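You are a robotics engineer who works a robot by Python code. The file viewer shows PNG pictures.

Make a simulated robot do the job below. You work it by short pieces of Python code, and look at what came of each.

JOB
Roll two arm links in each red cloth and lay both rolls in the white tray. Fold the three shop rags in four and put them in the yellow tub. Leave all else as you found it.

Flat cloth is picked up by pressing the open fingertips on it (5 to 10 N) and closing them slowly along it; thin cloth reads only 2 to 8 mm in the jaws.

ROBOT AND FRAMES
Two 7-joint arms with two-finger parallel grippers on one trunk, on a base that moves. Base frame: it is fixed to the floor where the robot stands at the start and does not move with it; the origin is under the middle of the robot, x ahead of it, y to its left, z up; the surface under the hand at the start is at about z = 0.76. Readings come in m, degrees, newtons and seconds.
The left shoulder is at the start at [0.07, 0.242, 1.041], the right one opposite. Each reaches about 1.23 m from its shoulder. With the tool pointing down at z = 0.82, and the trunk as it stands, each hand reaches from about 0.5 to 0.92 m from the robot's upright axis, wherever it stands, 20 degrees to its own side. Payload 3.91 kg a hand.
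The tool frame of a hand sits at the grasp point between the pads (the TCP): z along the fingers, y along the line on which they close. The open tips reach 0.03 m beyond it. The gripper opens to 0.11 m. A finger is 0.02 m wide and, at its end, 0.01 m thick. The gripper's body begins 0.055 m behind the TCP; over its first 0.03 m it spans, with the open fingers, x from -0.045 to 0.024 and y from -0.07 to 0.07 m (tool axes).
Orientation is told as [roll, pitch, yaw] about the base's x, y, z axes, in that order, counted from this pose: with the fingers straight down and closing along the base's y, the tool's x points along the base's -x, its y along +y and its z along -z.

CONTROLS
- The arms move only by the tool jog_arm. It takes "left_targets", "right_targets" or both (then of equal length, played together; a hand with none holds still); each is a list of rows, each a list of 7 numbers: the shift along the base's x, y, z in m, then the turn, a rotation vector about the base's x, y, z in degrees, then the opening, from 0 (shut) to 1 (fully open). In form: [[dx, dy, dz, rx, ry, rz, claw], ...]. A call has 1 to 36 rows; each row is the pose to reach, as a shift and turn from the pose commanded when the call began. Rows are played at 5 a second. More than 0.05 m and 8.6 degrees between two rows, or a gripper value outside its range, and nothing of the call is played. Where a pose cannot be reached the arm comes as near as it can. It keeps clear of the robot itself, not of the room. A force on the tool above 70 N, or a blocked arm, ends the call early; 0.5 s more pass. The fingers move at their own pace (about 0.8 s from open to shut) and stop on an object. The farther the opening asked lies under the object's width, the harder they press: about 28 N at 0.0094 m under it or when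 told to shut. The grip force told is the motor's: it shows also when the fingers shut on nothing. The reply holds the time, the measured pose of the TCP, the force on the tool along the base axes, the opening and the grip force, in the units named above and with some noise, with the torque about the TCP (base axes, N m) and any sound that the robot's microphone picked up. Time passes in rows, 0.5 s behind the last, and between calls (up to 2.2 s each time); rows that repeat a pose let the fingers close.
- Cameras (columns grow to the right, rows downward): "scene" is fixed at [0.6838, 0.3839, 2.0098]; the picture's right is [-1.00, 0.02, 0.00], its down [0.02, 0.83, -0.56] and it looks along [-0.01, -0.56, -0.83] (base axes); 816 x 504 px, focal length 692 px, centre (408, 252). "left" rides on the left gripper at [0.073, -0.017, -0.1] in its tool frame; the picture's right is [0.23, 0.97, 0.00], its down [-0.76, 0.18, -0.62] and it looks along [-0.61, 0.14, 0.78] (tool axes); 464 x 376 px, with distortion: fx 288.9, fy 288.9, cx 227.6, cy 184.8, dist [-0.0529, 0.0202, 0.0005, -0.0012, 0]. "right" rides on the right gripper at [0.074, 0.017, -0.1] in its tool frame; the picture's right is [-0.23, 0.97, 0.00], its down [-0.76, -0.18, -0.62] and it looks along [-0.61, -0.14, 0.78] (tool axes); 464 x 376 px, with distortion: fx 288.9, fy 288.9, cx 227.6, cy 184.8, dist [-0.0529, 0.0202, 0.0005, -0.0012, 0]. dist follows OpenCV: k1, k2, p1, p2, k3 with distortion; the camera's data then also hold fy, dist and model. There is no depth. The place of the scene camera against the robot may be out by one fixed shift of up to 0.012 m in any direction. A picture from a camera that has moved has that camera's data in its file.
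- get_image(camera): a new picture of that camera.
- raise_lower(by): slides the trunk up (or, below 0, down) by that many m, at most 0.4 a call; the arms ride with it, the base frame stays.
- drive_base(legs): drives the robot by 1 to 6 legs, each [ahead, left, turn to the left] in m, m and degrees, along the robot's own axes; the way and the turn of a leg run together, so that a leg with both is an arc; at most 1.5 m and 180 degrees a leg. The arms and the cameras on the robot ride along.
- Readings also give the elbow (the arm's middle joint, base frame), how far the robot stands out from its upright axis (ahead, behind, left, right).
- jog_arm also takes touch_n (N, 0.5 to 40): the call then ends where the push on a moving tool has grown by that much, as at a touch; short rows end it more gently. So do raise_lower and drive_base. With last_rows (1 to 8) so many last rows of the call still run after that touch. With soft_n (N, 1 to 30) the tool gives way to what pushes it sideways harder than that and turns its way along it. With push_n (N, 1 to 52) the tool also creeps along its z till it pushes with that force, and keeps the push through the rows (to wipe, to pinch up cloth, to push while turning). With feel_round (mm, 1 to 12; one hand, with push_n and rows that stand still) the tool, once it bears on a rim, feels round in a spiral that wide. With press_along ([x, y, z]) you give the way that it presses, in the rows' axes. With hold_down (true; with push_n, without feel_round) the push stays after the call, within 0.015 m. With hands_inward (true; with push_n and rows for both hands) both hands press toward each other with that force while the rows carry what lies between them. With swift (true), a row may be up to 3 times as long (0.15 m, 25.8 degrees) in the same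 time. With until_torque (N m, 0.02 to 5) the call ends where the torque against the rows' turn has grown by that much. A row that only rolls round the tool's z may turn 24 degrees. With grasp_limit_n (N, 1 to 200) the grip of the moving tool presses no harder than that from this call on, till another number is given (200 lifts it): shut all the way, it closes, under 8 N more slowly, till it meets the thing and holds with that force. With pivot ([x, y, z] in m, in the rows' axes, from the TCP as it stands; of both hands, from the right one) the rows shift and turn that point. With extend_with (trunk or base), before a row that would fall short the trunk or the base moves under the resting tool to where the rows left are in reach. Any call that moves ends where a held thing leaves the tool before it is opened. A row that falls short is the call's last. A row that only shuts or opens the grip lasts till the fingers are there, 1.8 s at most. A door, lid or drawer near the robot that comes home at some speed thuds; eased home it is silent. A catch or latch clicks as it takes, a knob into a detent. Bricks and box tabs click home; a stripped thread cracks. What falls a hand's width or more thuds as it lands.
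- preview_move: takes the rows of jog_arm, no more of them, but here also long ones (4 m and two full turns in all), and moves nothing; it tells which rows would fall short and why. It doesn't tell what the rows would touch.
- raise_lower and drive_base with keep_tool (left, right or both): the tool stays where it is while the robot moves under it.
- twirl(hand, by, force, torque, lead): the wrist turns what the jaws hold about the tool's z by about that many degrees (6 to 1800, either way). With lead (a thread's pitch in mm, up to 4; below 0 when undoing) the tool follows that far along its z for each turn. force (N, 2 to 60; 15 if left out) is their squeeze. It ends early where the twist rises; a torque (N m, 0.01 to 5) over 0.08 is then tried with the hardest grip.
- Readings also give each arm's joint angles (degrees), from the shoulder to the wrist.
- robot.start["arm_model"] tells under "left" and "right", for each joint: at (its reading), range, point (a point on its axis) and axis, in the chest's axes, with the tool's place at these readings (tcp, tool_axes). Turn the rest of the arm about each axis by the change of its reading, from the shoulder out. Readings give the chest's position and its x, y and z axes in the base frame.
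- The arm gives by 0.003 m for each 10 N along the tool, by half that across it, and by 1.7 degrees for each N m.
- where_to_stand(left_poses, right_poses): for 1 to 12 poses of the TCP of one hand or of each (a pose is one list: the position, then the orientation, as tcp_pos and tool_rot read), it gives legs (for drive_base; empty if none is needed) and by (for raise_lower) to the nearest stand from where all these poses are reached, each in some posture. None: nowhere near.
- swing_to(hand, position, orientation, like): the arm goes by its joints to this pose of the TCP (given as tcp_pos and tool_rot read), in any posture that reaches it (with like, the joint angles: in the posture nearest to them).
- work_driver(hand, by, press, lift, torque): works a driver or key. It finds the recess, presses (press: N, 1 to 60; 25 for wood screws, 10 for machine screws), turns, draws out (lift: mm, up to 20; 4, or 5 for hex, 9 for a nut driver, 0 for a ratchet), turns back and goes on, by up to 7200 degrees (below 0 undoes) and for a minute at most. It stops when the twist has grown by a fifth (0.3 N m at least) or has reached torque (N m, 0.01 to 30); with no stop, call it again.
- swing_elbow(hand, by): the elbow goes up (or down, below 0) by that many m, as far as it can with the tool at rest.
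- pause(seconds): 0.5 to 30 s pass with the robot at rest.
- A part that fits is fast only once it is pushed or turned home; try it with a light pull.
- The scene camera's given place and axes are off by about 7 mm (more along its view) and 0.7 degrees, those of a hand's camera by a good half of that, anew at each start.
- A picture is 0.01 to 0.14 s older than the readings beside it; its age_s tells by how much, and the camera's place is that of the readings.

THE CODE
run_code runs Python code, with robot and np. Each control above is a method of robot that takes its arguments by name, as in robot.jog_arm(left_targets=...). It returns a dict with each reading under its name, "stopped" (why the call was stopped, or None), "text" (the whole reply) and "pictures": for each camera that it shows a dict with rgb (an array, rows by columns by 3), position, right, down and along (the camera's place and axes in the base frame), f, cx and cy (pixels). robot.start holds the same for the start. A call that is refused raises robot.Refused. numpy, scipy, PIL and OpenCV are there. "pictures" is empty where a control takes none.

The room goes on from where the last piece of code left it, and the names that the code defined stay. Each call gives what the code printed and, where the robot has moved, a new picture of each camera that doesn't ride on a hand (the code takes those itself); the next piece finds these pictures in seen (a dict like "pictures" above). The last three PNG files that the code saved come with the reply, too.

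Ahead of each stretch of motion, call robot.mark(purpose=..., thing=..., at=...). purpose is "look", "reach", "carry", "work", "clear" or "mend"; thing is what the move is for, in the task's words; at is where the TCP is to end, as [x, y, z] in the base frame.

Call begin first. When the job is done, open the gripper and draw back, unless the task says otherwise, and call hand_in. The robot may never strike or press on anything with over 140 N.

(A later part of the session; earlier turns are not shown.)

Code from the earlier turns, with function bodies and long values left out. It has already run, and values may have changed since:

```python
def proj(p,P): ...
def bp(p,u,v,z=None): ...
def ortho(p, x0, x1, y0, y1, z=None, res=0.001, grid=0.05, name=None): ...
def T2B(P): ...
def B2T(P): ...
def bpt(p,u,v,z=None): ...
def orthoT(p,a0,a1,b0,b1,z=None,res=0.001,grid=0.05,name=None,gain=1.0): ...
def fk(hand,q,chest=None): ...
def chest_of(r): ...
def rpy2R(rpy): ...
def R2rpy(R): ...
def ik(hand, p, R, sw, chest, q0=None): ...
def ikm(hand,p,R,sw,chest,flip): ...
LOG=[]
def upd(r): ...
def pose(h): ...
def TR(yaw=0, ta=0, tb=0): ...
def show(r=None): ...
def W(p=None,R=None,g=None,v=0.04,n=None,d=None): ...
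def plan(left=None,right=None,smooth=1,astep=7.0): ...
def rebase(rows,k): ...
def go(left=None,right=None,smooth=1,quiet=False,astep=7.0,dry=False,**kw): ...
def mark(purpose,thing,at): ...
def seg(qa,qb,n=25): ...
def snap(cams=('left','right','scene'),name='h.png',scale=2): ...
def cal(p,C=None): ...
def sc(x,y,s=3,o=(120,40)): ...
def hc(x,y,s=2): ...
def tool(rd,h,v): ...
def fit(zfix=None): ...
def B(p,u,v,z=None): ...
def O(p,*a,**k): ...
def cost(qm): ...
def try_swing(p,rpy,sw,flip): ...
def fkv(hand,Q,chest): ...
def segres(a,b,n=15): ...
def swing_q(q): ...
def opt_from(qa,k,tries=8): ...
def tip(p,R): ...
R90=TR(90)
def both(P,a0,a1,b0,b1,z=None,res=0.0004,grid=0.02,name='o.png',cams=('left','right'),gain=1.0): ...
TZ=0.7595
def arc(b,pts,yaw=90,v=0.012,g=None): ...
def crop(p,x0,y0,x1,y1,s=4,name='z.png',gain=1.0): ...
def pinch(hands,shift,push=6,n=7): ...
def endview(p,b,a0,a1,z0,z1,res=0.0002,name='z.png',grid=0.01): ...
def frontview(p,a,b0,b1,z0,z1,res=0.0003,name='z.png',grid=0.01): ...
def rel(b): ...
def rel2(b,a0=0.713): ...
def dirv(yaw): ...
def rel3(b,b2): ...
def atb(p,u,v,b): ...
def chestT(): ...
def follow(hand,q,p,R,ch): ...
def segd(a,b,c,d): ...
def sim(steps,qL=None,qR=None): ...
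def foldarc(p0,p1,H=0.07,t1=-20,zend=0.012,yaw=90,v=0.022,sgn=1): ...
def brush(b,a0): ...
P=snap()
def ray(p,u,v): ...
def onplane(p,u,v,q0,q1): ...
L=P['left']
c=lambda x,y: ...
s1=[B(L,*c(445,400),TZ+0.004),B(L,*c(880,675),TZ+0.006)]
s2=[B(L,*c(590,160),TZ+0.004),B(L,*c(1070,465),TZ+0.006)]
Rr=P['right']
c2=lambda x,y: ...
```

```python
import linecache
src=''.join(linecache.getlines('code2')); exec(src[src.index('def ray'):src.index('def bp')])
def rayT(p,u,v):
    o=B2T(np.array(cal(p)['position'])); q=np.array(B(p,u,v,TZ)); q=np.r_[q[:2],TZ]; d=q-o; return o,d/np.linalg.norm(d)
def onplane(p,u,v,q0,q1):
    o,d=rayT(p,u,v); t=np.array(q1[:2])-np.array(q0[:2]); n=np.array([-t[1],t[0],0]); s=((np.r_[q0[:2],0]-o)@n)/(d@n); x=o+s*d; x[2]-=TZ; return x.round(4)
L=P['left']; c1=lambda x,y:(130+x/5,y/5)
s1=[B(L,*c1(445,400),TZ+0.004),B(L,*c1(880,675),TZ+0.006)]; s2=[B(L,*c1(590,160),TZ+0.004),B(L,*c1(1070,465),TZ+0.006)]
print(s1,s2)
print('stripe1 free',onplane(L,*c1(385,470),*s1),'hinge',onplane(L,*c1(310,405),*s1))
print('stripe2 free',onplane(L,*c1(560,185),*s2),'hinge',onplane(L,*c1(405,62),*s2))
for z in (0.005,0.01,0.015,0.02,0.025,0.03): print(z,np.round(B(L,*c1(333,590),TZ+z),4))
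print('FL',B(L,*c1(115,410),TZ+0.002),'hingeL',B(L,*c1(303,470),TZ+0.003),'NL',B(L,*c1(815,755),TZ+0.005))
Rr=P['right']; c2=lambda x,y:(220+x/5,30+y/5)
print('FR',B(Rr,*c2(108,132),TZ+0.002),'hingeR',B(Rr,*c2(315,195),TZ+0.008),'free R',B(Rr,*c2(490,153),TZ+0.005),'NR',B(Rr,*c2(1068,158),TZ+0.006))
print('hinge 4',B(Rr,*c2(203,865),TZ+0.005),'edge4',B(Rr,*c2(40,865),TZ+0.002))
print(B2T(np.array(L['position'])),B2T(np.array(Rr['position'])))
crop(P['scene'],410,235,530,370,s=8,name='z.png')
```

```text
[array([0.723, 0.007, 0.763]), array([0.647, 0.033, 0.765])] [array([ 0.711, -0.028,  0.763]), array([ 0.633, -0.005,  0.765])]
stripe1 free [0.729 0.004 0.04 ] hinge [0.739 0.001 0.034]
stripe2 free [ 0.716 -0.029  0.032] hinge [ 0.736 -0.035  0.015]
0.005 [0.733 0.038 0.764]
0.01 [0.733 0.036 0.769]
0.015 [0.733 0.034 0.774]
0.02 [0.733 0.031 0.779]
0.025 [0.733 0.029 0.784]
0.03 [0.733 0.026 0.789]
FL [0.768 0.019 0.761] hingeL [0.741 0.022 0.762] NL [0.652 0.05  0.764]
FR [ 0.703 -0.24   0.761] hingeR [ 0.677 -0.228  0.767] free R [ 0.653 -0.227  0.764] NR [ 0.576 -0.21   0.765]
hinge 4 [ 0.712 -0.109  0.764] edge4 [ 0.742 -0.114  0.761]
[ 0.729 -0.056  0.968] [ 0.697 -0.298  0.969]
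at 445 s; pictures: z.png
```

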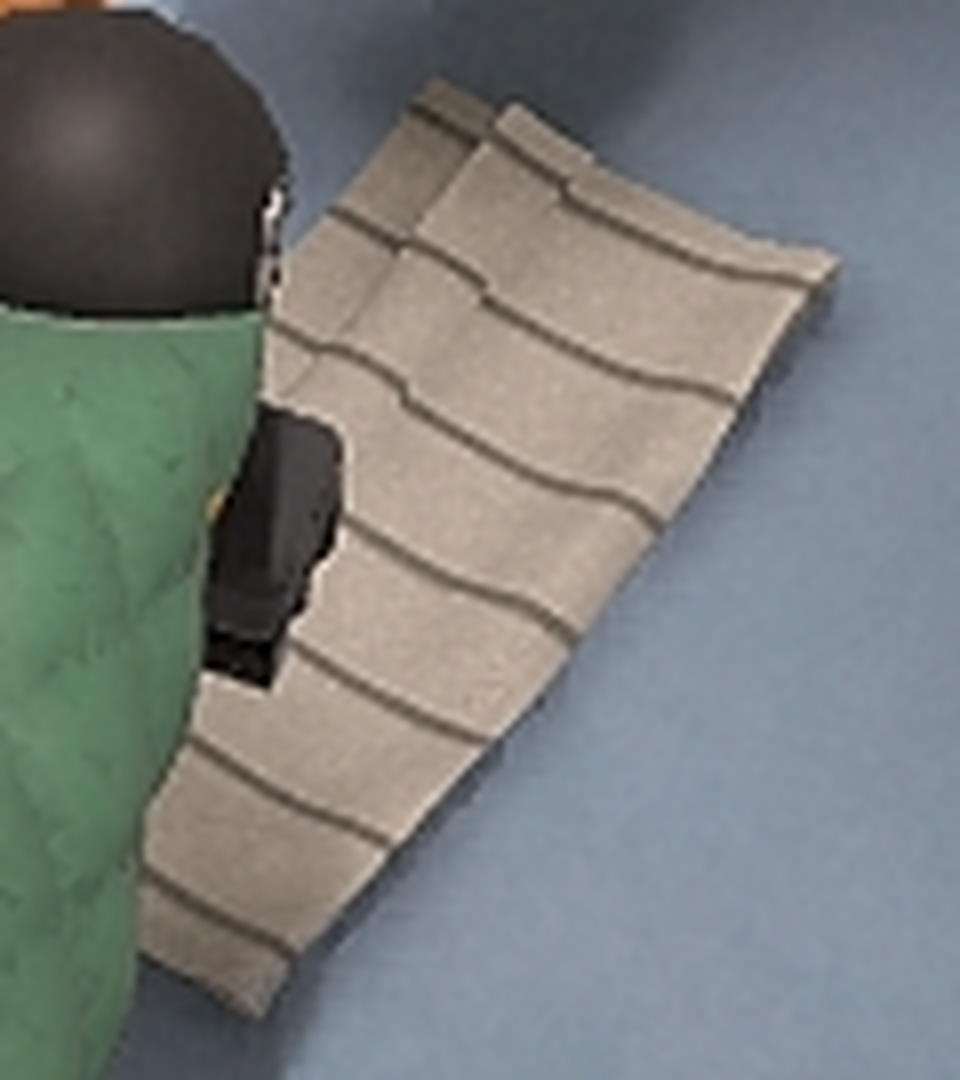

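```python
Ry=TR(76)
sim([(([0.66,0.24,0.88],R90),([0.70,0.018,0.85],Ry)),(None,([0.738,0.005,0.8035],Ry)),(None,([0.714,-0.109,0.8035],Ry))])
mark('mend','striped rag: turn the folded-back hem over',[0.716,-0.10,0.8035])
left=[W([0.67,0.17,0.88],R90,v=0.04),W([0.66,0.24,0.88],R90,v=0.04)]
right=[W([0.69,-0.07,0.865],Ry,g=0.01,v=0.04),W([0.695,0.008,0.835],Ry,g=0.0,v=0.03),W([0.700,0.016,0.8045],v=0.015),W([0.728,0.010,0.8035],v=0.008),W([0.739,-0.008,0.8035],v=0.008),W([0.737,-0.035,0.8035],v=0.01),W([0.717,-0.10,0.8025],v=0.01)]
r=go(left=left,right=right)
P=snap(('right','scene'))
O(P['scene'],0.5,0.85,-0.35,0.15,res=0.0005,grid=0.05,name='s.png')
```

```text
L [0.66 0.24 0.88] [  77   42  -88  116 -102   88  -16] el [0.49 0.71 1.1 ] | R [0.7   0.018 0.85 ] [  59   38  -68  110   68 -100  -11] el [ 0.46 -0.42  0.97] minb -0.552 | d 0.226
L [0.66 0.24 0.88] [  77   42  -88  116 -102   88  -16] el [0.49 0.71 1.1 ] | R [0.738 0.005 0.804] [ 58  37 -69 103  65 -96 -16] el [ 0.46 -0.41  0.96] minb -0.415 | d 0.248
L [0.66 0.24 0.88] [  77   42  -88  116 -102   88  -16] el [0.49 0.71 1.1 ] | R [ 0.714 -0.109  0.804] [ 55  49 -67 108  68 -93 -22] el [ 0.39 -0.49  0.98] minb -0.494 | d 0.353
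t 450.4 stopped: None | sound: []
  L [0.6596, 0.24, 0.88] rpy [ 0.   0.  89.9] F [-0.5 -0.  -0.5] w 0.0304 gf 0.0 el [0.48 0.71 1.1 ] q [  78   42  -88  117 -102   88  -15]
  R [0.7165, -0.0989, 0.8025] rpy [-0.   0.2 76. ] F [0.7 0.7 0.3] w 0.0 gf 21.7 el [ 0.4  -0.49  0.98] q [ 56  48 -67 109  67 -94 -21]
at 450 s; pictures: scene, h.png, s.png
```

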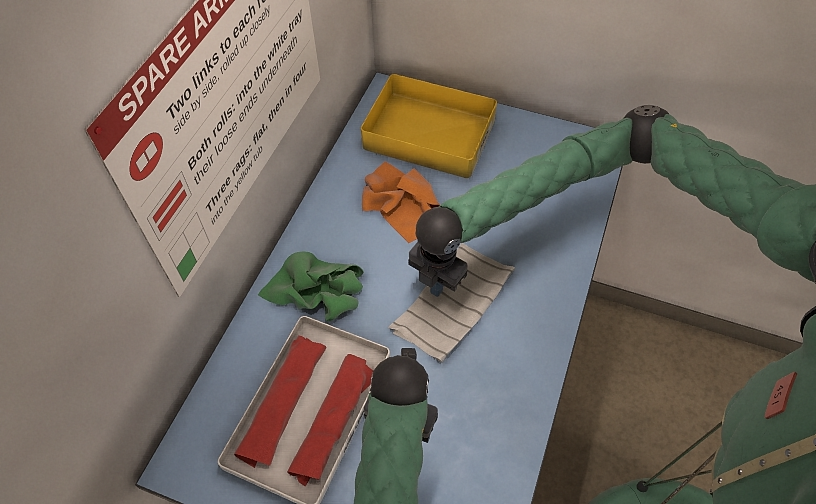

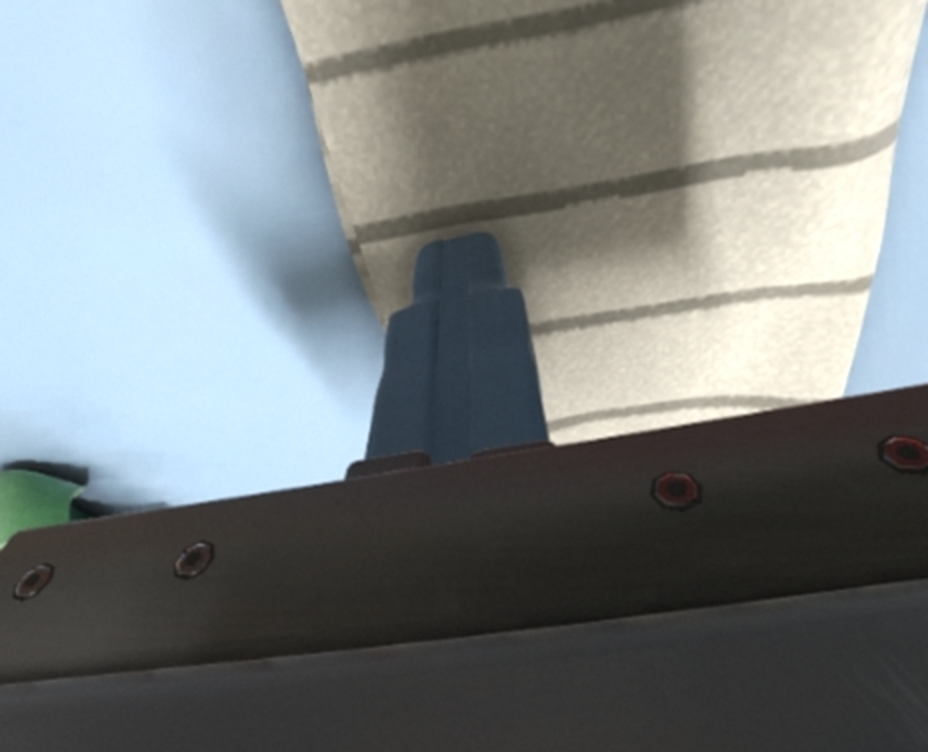

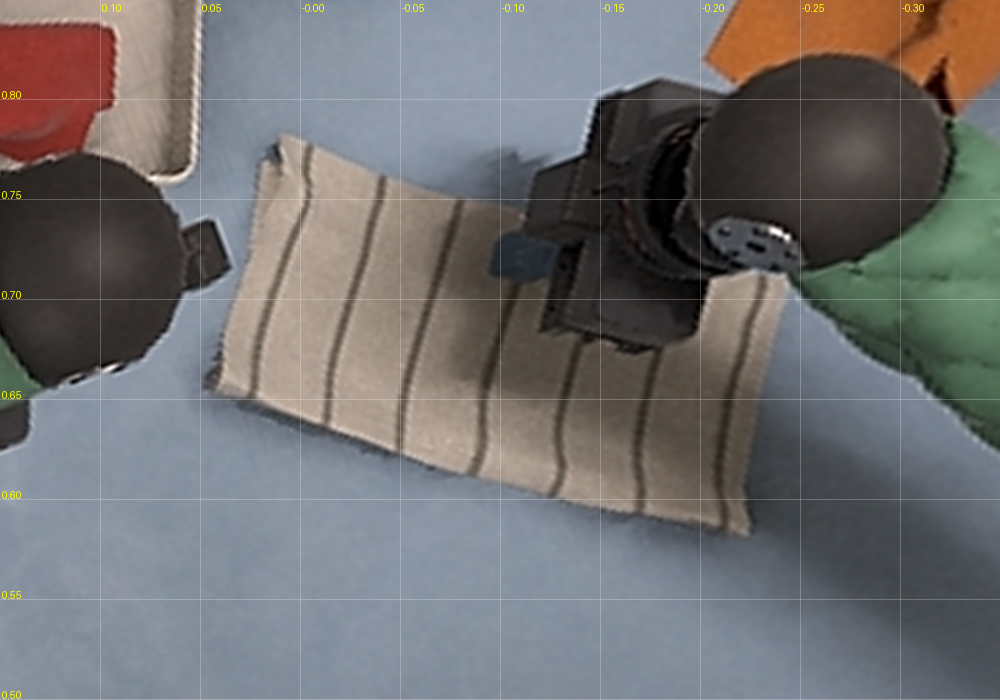

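```python
robot.jog_arm  # (no call)
Ry=TR(-15)
sim([(None,([0.675,-0.097,0.85],Ry)),(None,([0.675,-0.097,0.79],Ry)),(None,([0.675,-0.097,0.96],Ry)),(None,([0.66,-0.35,0.96],TR(40))),(None,([0.69,-0.526,0.96],TR(90))),(None,([0.85,-0.526,0.88],TR(90,-10))),(None,([0.93,-0.526,0.81],TR(90,-25)))])
```

```text
L [0.652 0.242 0.887] [  78   42  -88  117 -102   88  -15] el [0.49 0.71 1.1 ] | R [ 0.675 -0.097  0.85 ] [  48   47  -55  115   66 -102   71] el [ 0.37 -0.49  0.95] minb -0.488 | d 0.339
L [0.652 0.242 0.887] [  78   42  -88  117 -102   88  -15] el [0.49 0.71 1.1 ] | R [ 0.675 -0.097  0.79 ] [ 45  47 -57 112  62 -98  70] el [ 0.36 -0.48  0.93] minb -0.486 | d 0.339
L [0.652 0.242 0.887] [  78   42  -88  117 -102   88  -15] el [0.49 0.71 1.1 ] | R [ 0.675 -0.097  0.96 ] [  55   47  -51  117   74 -110   74] el [ 0.4  -0.48  0.99] minb -0.487 | d 0.340
L [0.652 0.242 0.887] [  78   42  -88  117 -102   88  -15] el [0.49 0.71 1.1 ] | R [ 0.66 -0.35  0.96] [ 50  71 -48 113  81 -98  -4] el [ 0.24 -0.61  1.08] minb -0.612 | d 0.592
L [0.652 0.242 0.887] [  78   42  -88  117 -102   88  -15] el [0.49 0.71 1.1 ] | R [ 0.69  -0.526  0.96 ] [ 51  77 -48  96  82 -95 -74] el [ 0.2  -0.63  1.12] minb -0.629 | d 0.769
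L [0.652 0.242 0.887] [  78   42  -88  117 -102   88  -15] el [0.49 0.71 1.1 ] | R [ 0.85  -0.526  0.88 ] [  62   54  -54   64   71 -104  -86] el [ 0.38 -0.53  1.05] minb -0.621 | d 0.769
L [0.652 0.242 0.887] [  78   42  -88  117 -102   88  -15] el [0.49 0.71 1.1 ] | R [ 0.923 -0.525  0.814] [  75   28  -64   11   61 -104 -109] el [ 0.55 -0.33  1.08] minb -0.510 | d 0.585
at 450 s; pictures: none, as the robot has not moved
```

```python
for a,t in ((0.90,-25),(0.91,-20),(0.90,-20),(0.92,-15)):
    R=TR(90,t); sim([(None,([0.69,-0.51,0.96],TR(90))),(None,(tip([a,-0.51,TZ+0.018],R),R))])
mark('reach','striped rag: midline of the strip',[0.676,-0.098,0.795])
r=go(right=[W([0.705,-0.105,0.83],TR(55),g=0.02,v=0.02),W([0.678,-0.098,0.855],Ry,g=0.06,v=0.02)])
P=snap(('right','scene'))
O(P['right'],0.55,0.82,-0.28,0.10,z=TZ+0.003,res=0.0004,grid=0.02,name='o.png')
```

```text
L [0.652 0.242 0.887] [  78   42  -88  117 -102   88  -15] el [0.49 0.71 1.1 ] | R [ 0.69 -0.51  0.96] [ 59  78 -58  98  84 -92 -72] el [ 0.2  -0.63  1.13] minb -0.630 | d 0.753
L [0.652 0.242 0.887] [  78   42  -88  117 -102   88  -15] el [0.49 0.71 1.1 ] | R [ 0.913 -0.51   0.805] [  72   35  -70   27   71 -106 -100] el [ 0.51 -0.39  1.06] minb -0.623 | d 0.647
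L [0.652 0.242 0.887] [  78   42  -88  117 -102   88  -15] el [0.49 0.71 1.1 ] | R [ 0.69 -0.51  0.96] [ 59  78 -58  98  84 -92 -72] el [ 0.2  -0.63  1.13] minb -0.630 | d 0.753
L [0.652 0.242 0.887] [  78   42  -88  117 -102   88  -15] el [0.49 0.71 1.1 ] | R [ 0.92  -0.51   0.806] [  71   37  -68   32   71 -102  -98] el [ 0.5  -0.41  1.06] minb -0.623 | d 0.669
L [0.652 0.242 0.887] [  78   42  -88  117 -102   88  -15] el [0.49 0.71 1.1 ] | R [ 0.69 -0.51  0.96] [ 59  78 -58  98  84 -92 -72] el [ 0.2  -0.63  1.13] minb -0.630 | d 0.753
L [0.652 0.242 0.887] [  78   42  -88  117 -102   88  -15] el [0.49 0.71 1.1 ] | R [ 0.91  -0.51   0.806] [  70   40  -68   36   72 -103  -96] el [ 0.49 -0.43  1.05] minb -0.624 | d 0.687
L [0.652 0.242 0.887] [  78   42  -88  117 -102   88  -15] el [0.49 0.71 1.1 ] | R [ 0.69 -0.51  0.96] [ 59  78 -58  98  84 -92 -72] el [ 0.2  -0.63  1.13] minb -0.630 | d 0.753
L [0.652 0.242 0.887] [  78   42  -88  117 -102   88  -15] el [0.49 0.71 1.1 ] | R [ 0.928 -0.51   0.806] [ 70  40 -67  36  72 -99 -96] el [ 0.49 -0.43  1.06] minb -0.624 | d 0.686
t 453.8 stopped: None | sound: []
  L [0.6596, 0.2401, 0.88] rpy [ 0.   0.  89.9] F [-0.5 -0.2 -0.6] w 0.0304 gf 0.1 el [0.48 0.71 1.1 ] q [  78   42  -88  117 -102   88  -15]
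  R [0.678, -0.0984, 0.8547] rpy [  0.   -0.1 -15.2] F [ 0.8  0.5 -0.3] w 0.0601 gf 0.0 el [ 0.37 -0.49  0.96] q [  50   48  -56  116   67 -102   72]
at 454 s; pictures: scene, h.png, o.png
```

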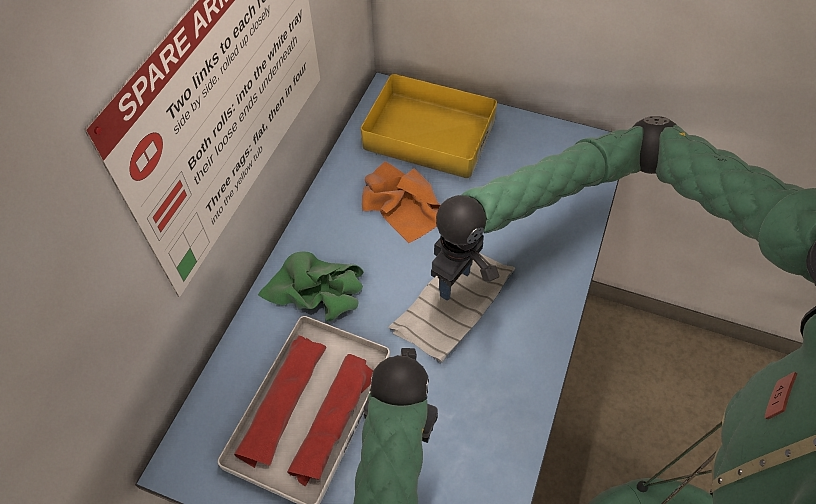

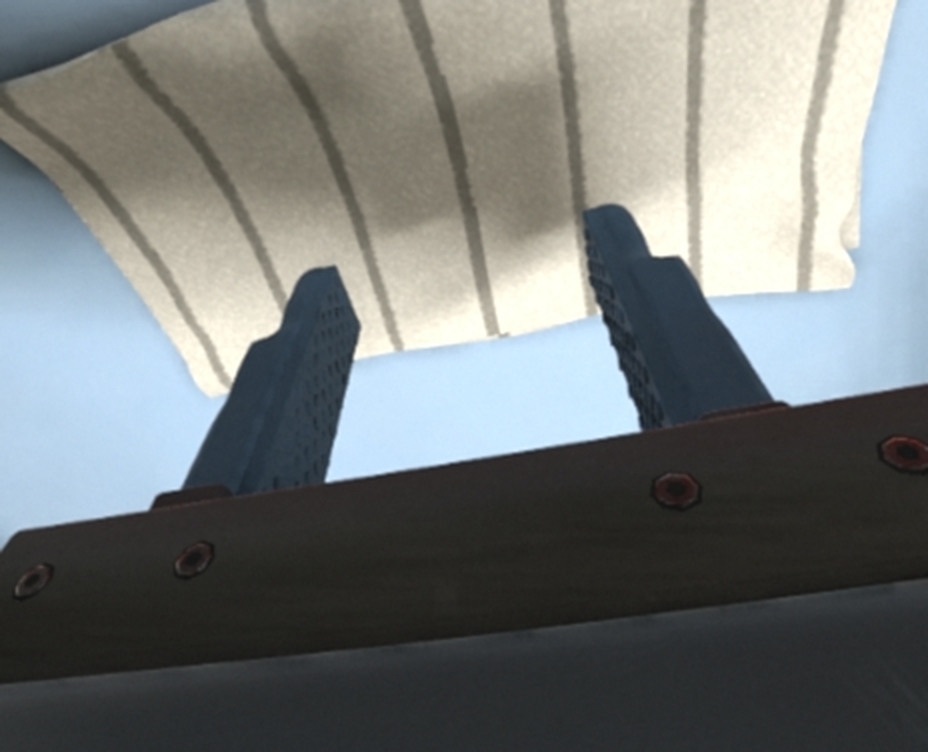

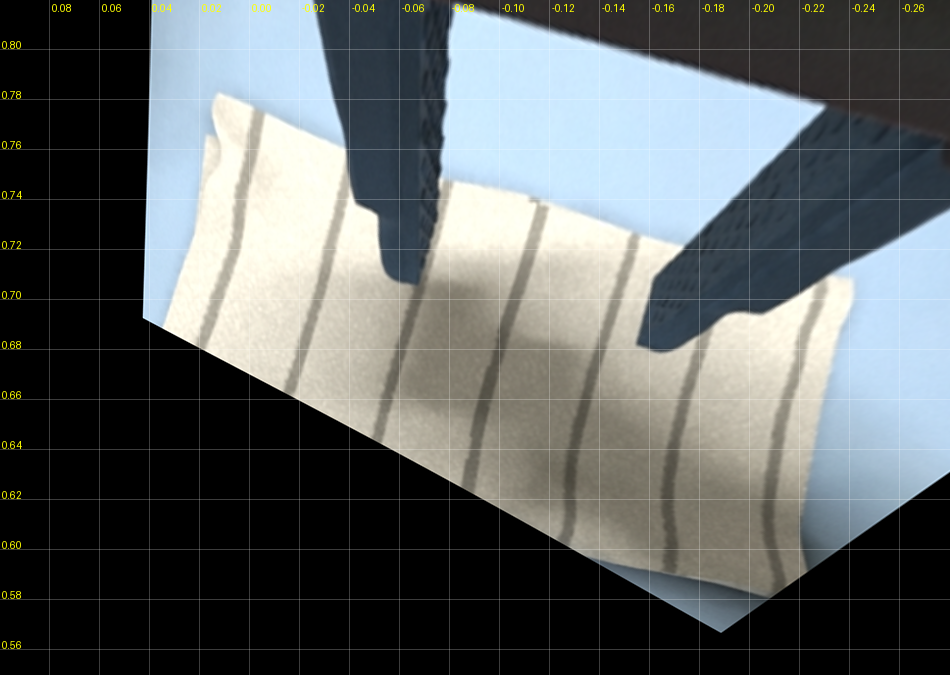

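```python
r=go(right=[W([0.6765,-0.0965,0.81],Ry,v=0.02),W([0.6765,-0.0965,0.795],v=0.008)],quiet=True)
mark('work','striped rag: pinch up the midline',[0.6765,-0.0965,0.792])
r=pinch(['right'],[0,0,0],push=7,n=12)
P=snap(('right','scene'))
crop(P['scene'],380,225,530,370,s=7,name='z.png')
```

```text
t 466.0 stopped: None | sound: []
  L [0.6596, 0.2401, 0.88] rpy [ 0.   0.  89.9] F [-0.4 -0.1 -0.5] w 0.0304 gf 0.0 el [0.48 0.71 1.1 ] q [  78   42  -88  117 -102   88  -15]
  R [0.6765, -0.0965, 0.7924] rpy [  0.1   0.  -15.1] F [ 0.3 -0.3  8.9] w 0.0106 gf 26.1 el [ 0.36 -0.49  0.93] q [ 46  48 -57 114  62 -98  71]
at 466 s; pictures: scene, h.png, z.png
```

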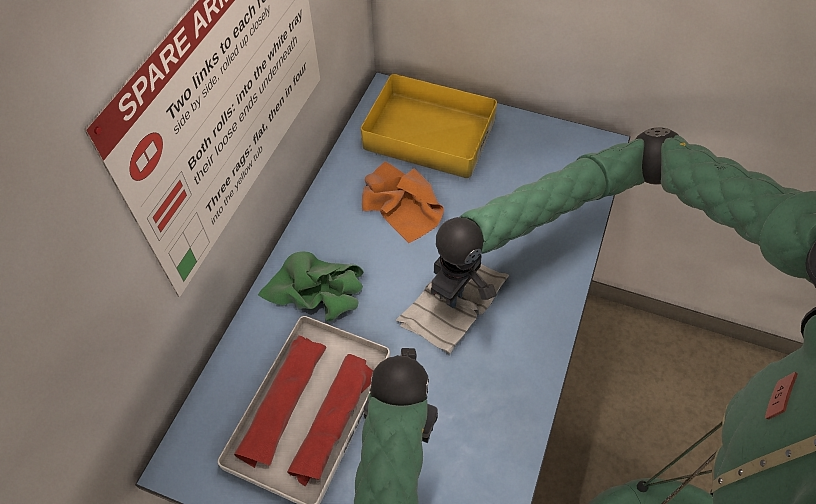

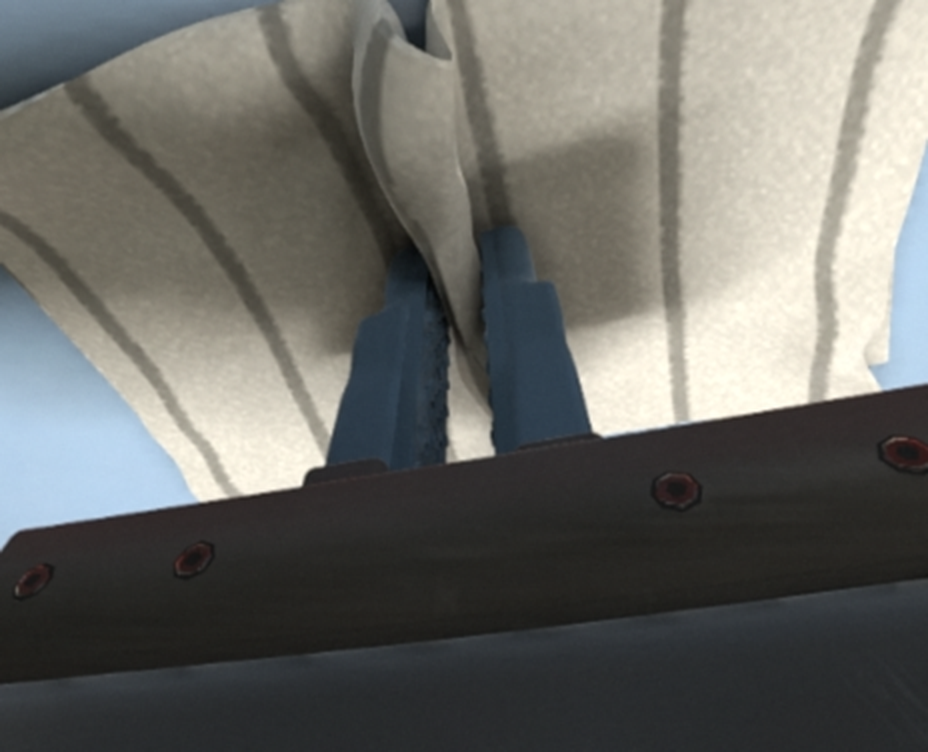

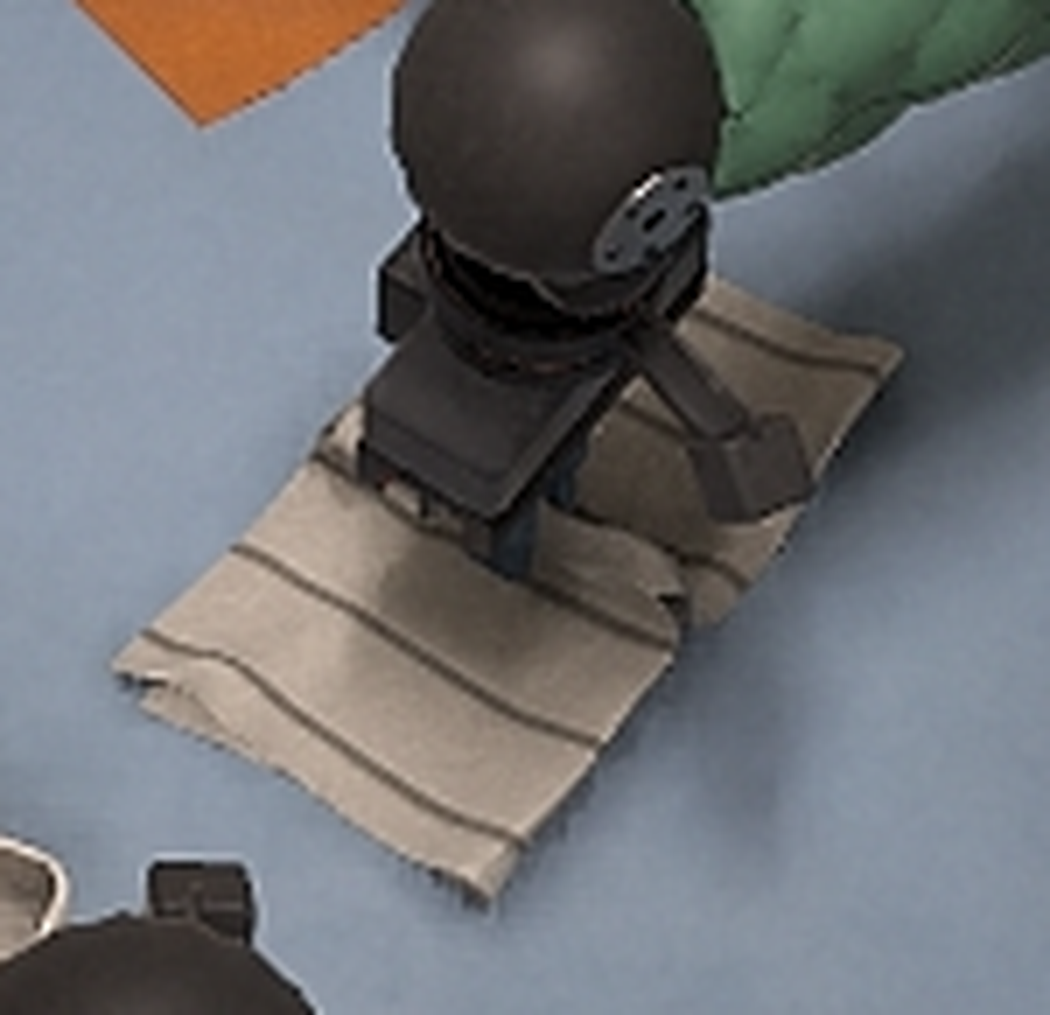

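```python
mark('carry','striped rag to the yellow tub',[0.91,-0.51,0.806])
r=go(right=[W([0.6765,-0.0965,0.84],v=0.012),W([0.675,-0.11,0.93],TR(-10),v=0.022),W([0.665,-0.30,0.95],TR(40),v=0.03),W([0.685,-0.51,0.94],TR(90),v=0.03)])
P=snap(('right','scene'))
crop(P['scene'],400,40,620,220,s=5,name='z.png')
```

```text
t 471.6 stopped: None | sound: []
  L [0.6597, 0.2397, 0.8799] rpy [ 0.   0.  89.9] F [-0.4 -0.4 -0.5] w 0.0304 gf 0.1 el [0.48 0.71 1.1 ] q [  78   43  -88  117 -102   88  -16]
  R [0.6851, -0.5113, 0.9359] rpy [-0.4 -0.1 90.1] F [0.9 0.7 0.3] w 0.004 gf 6.9 el [ 0.19 -0.63  1.13] q [ 56  79 -58 100  84 -90 -71]
at 472 s; pictures: scene, h.png, z.png
```

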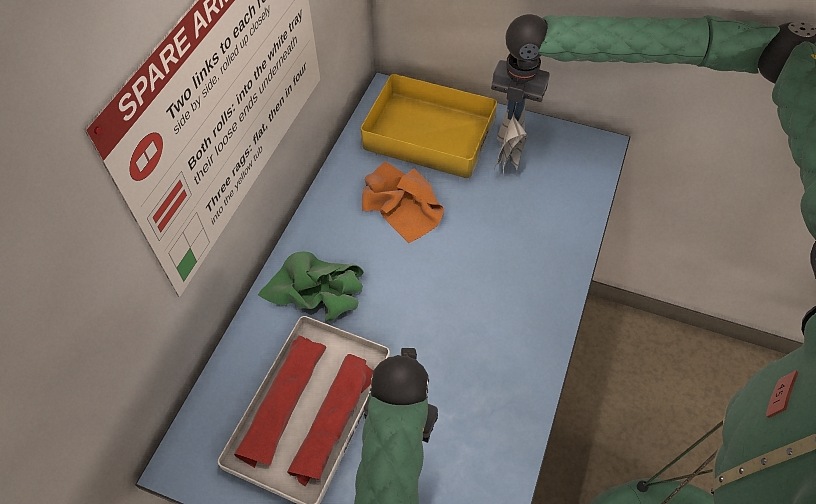

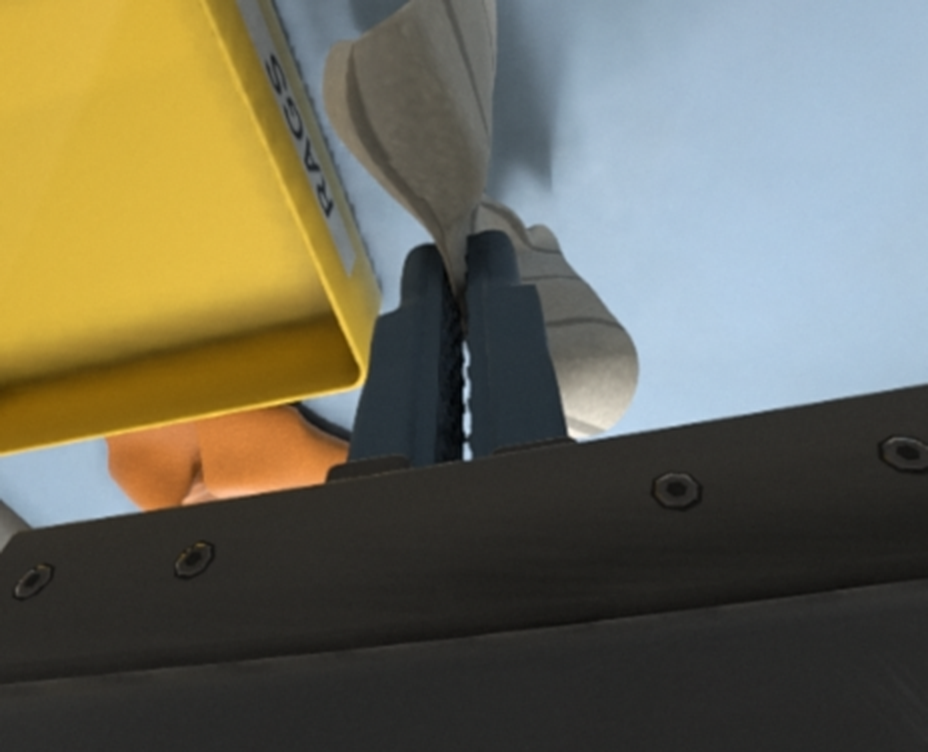

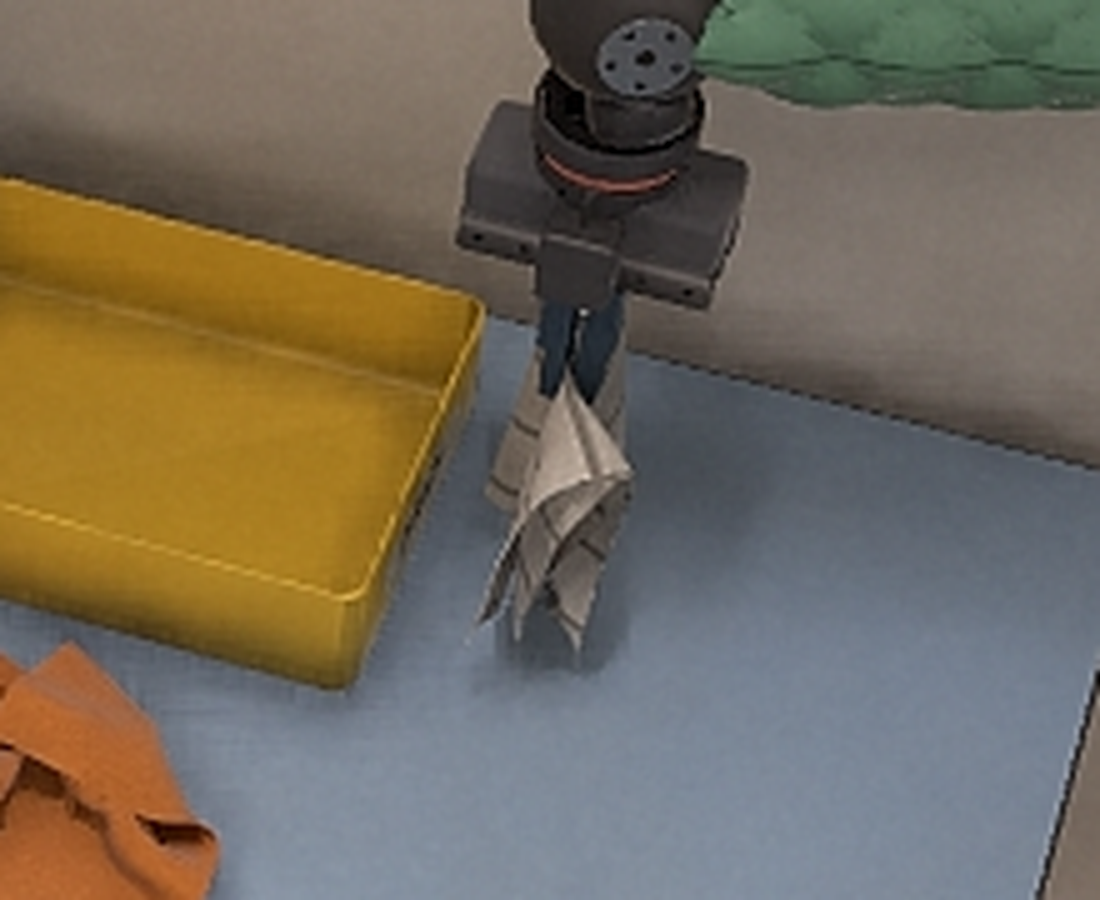

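```python
ws=arc(-0.515,[(0.75,0.135,0),(0.81,0.112,-5),(0.86,0.082,-10),(0.89,0.055,-15),(0.908,0.03,-19),(0.913,0.019,-20)],v=0.014)
go(right=ws,dry=True)
r=go(right=ws)
P=snap(('right','scene'))
crop(P['scene'],340,20,540,200,s=5,name='z.png')
```

```text
24 rows; every row is in reach
t 477.9 stopped: None | sound: []
  L [0.6595, 0.2397, 0.8802] rpy [ 0.  -0.1 89.9] F [-0.4 -0.1 -0.3] w 0.0304 gf 0.0 el [0.48 0.71 1.1 ] q [  78   43  -88  117 -102   88  -15]
  R [0.9235, -0.5144, 0.807] rpy [20.1  0.1 90.1] F [0.9 0.6 0.8] w 0.004 gf 7.2 el [ 0.49 -0.43  1.06] q [  70   39  -65   36   69 -104  -96]
at 478 s; pictures: scene, h.png, z.png
```

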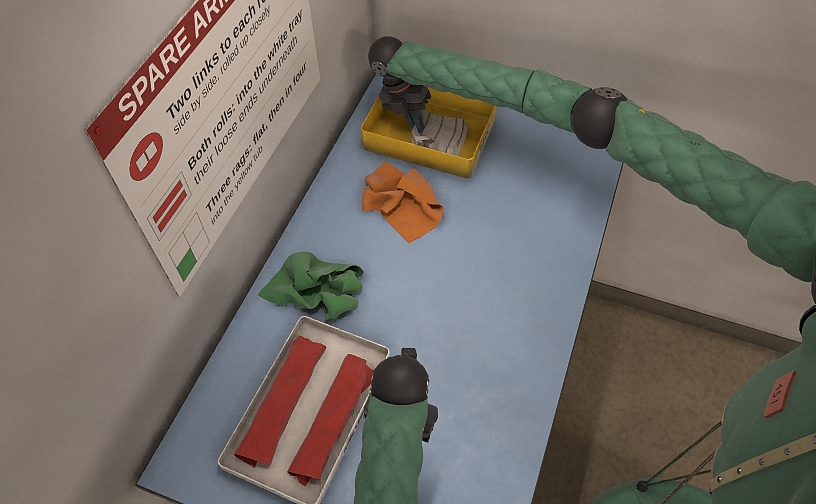

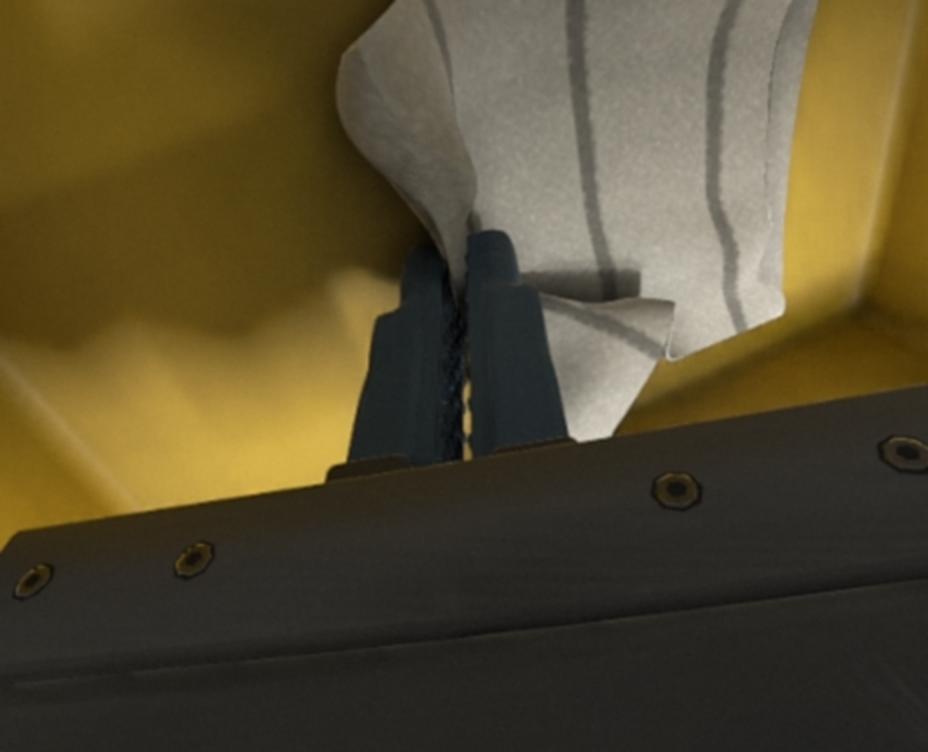

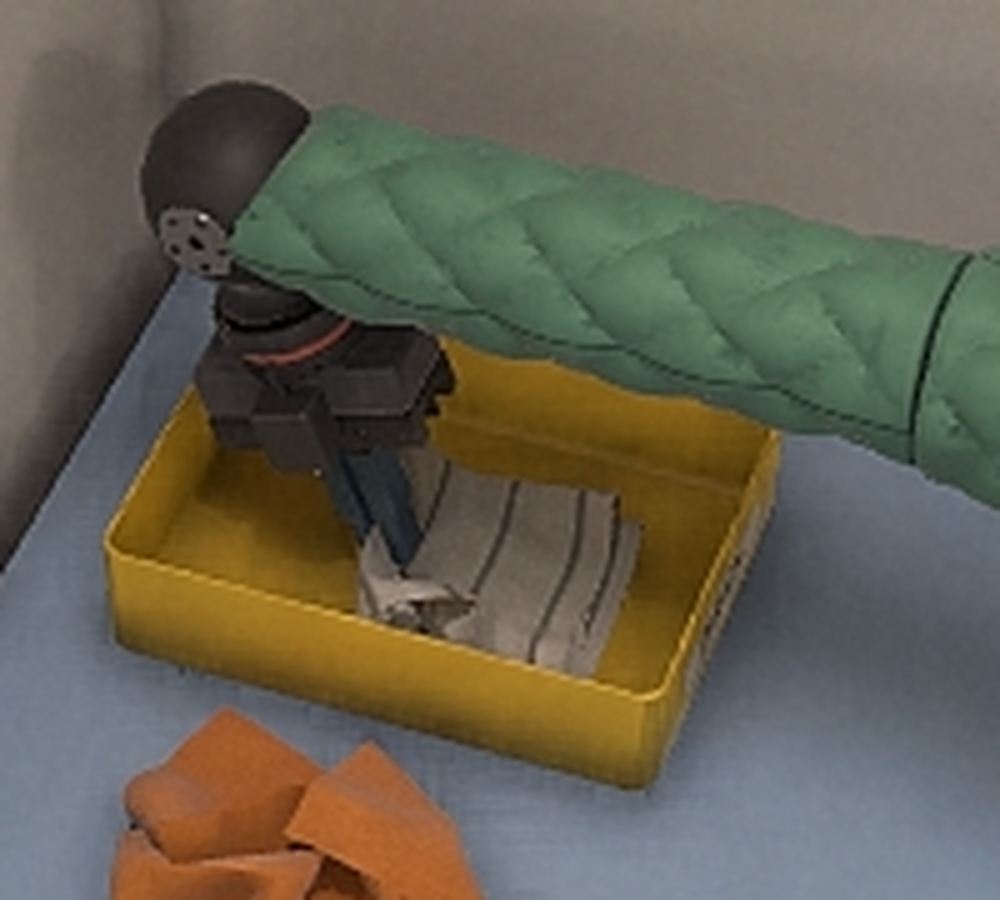

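```python
mark('clear','striped rag in the tub',[0.92,-0.515,0.88])
R=TR(90,-18); R2=TR(90,-10); R3=TR(90,0)
r=go(right=[W(tip([0.914,-0.515,TZ+0.021],R),R,g=0.03,n=4),W(tip([0.935,-0.515,TZ+0.022],R2),R2,v=0.008),W(tip([0.935,-0.515,TZ+0.05],R3),R3,v=0.012),W(tip([0.91,-0.515,TZ+0.09],R3),R3,v=0.02)])
P=snap(('right','scene'))
crop(P['scene'],340,20,540,200,s=5,name='z.png')
O(P['right'],0.74,1.04,-0.64,-0.40,z=TZ+0.008,res=0.0004,grid=0.02,name='o.png')
```

```text
t 481.0 stopped: None | sound: []
  L [0.6596, 0.2397, 0.8801] rpy [ 0.   0.  89.9] F [-0.3 -0.1 -0.3] w 0.0304 gf 0.1 el [0.48 0.71 1.1 ] q [  78   43  -88  117 -102   88  -15]
  R [0.9105, -0.5147, 0.8798] rpy [ 0.3  0.  90.2] F [0.9 0.6 0.4] w 0.03 gf 0.0 el [ 0.4  -0.52  1.06] q [ 67  53 -60  62  72 -93 -85]
at 481 s; pictures: scene, h.png, z.png, o.png
```

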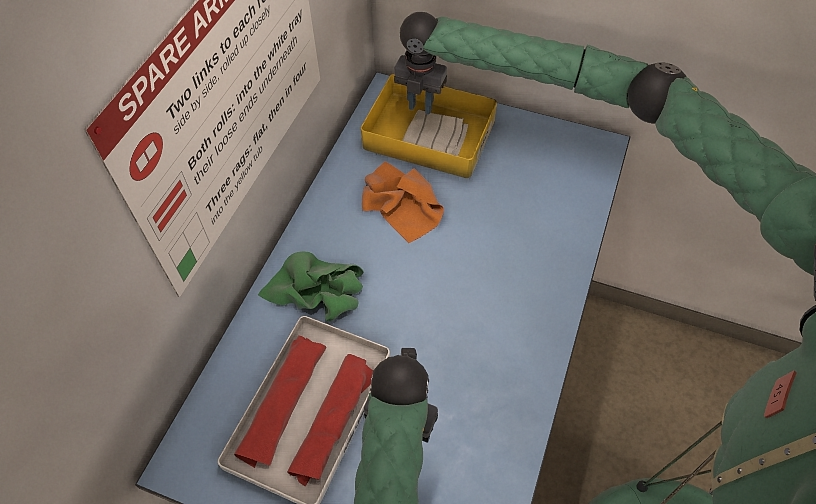

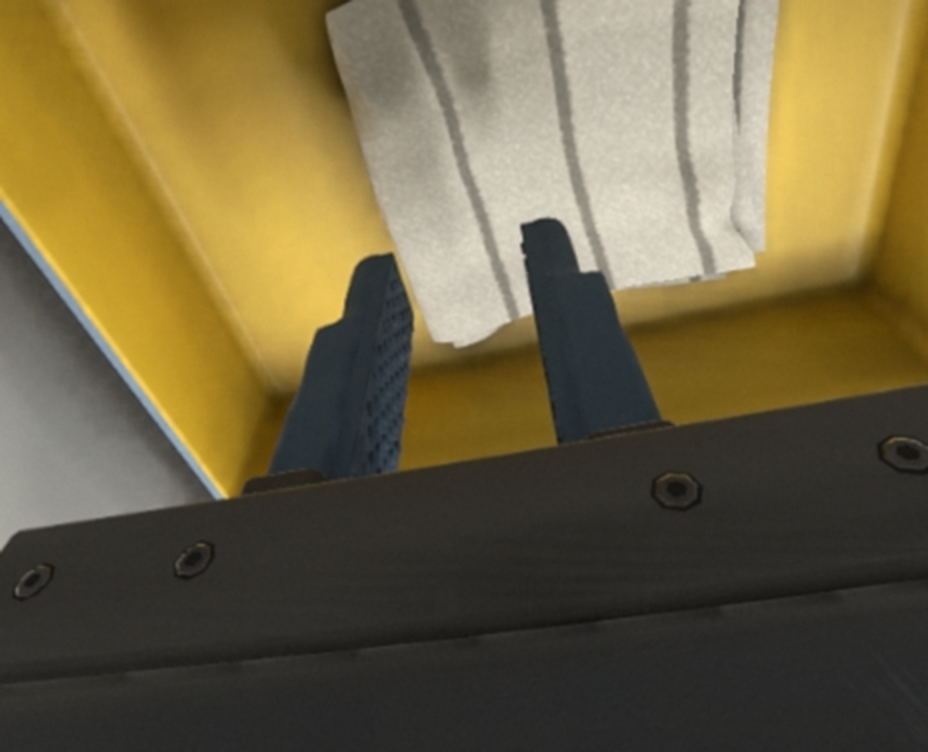

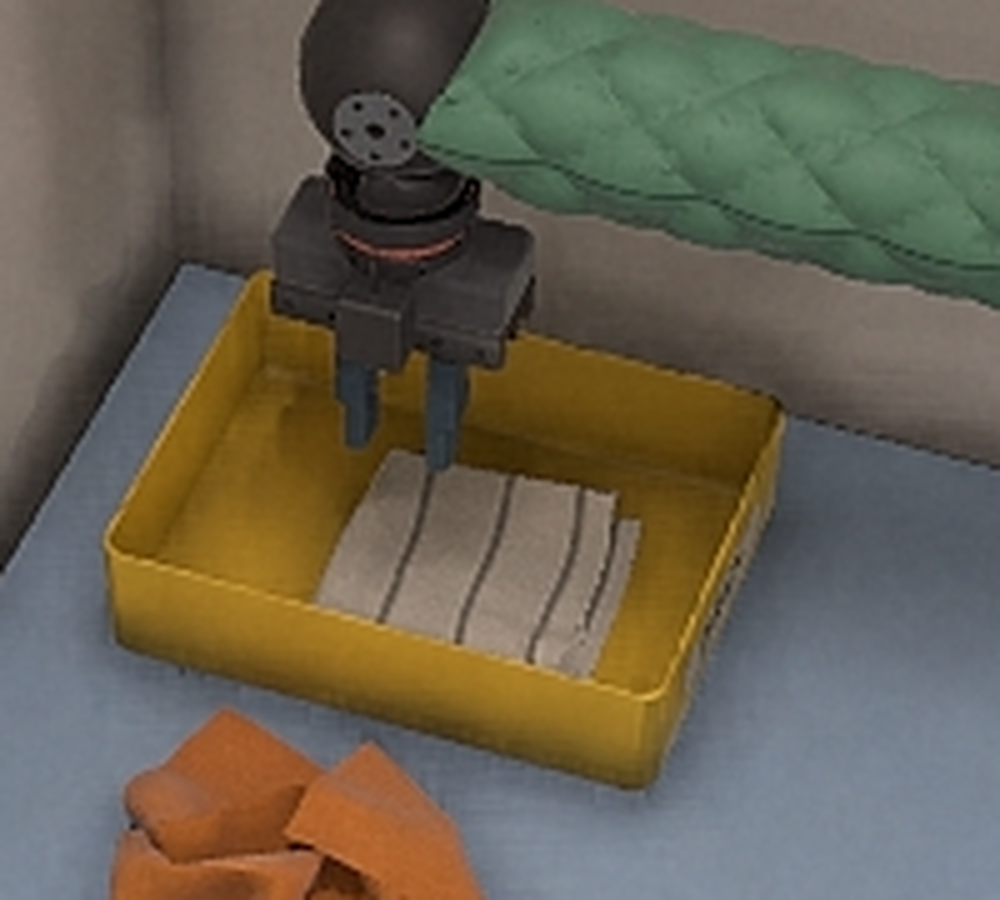

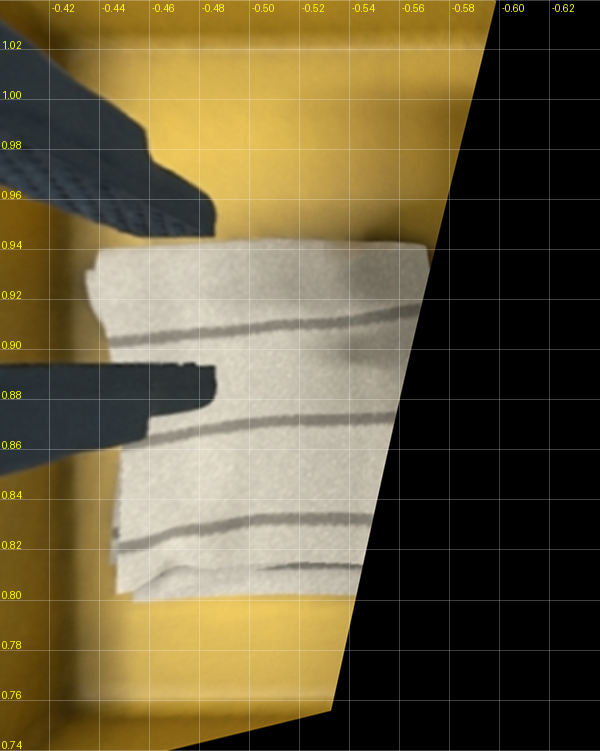

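```python
ims=[robot.get_image(camera='scene')['pictures']['scene'] for _ in range(4)]
S=dict(ims[0]); S['rgb']=np.mean([i['rgb'] for i in ims],0).astype(np.uint8); S['cam']='scene'; S['rd']=dict(LOG[-1])
O(S,0.74,1.02,-0.45,-0.16,z=TZ+0.005,res=0.0003,grid=0.02,name='o.png',gain=1.2)
O(S,0.83,1.10,-0.15,0.09,z=TZ+0.005,res=0.0003,grid=0.02,name='o2.png',gain=1.5)
```

```text
at 481 s; pictures: o.png, o2.png
```

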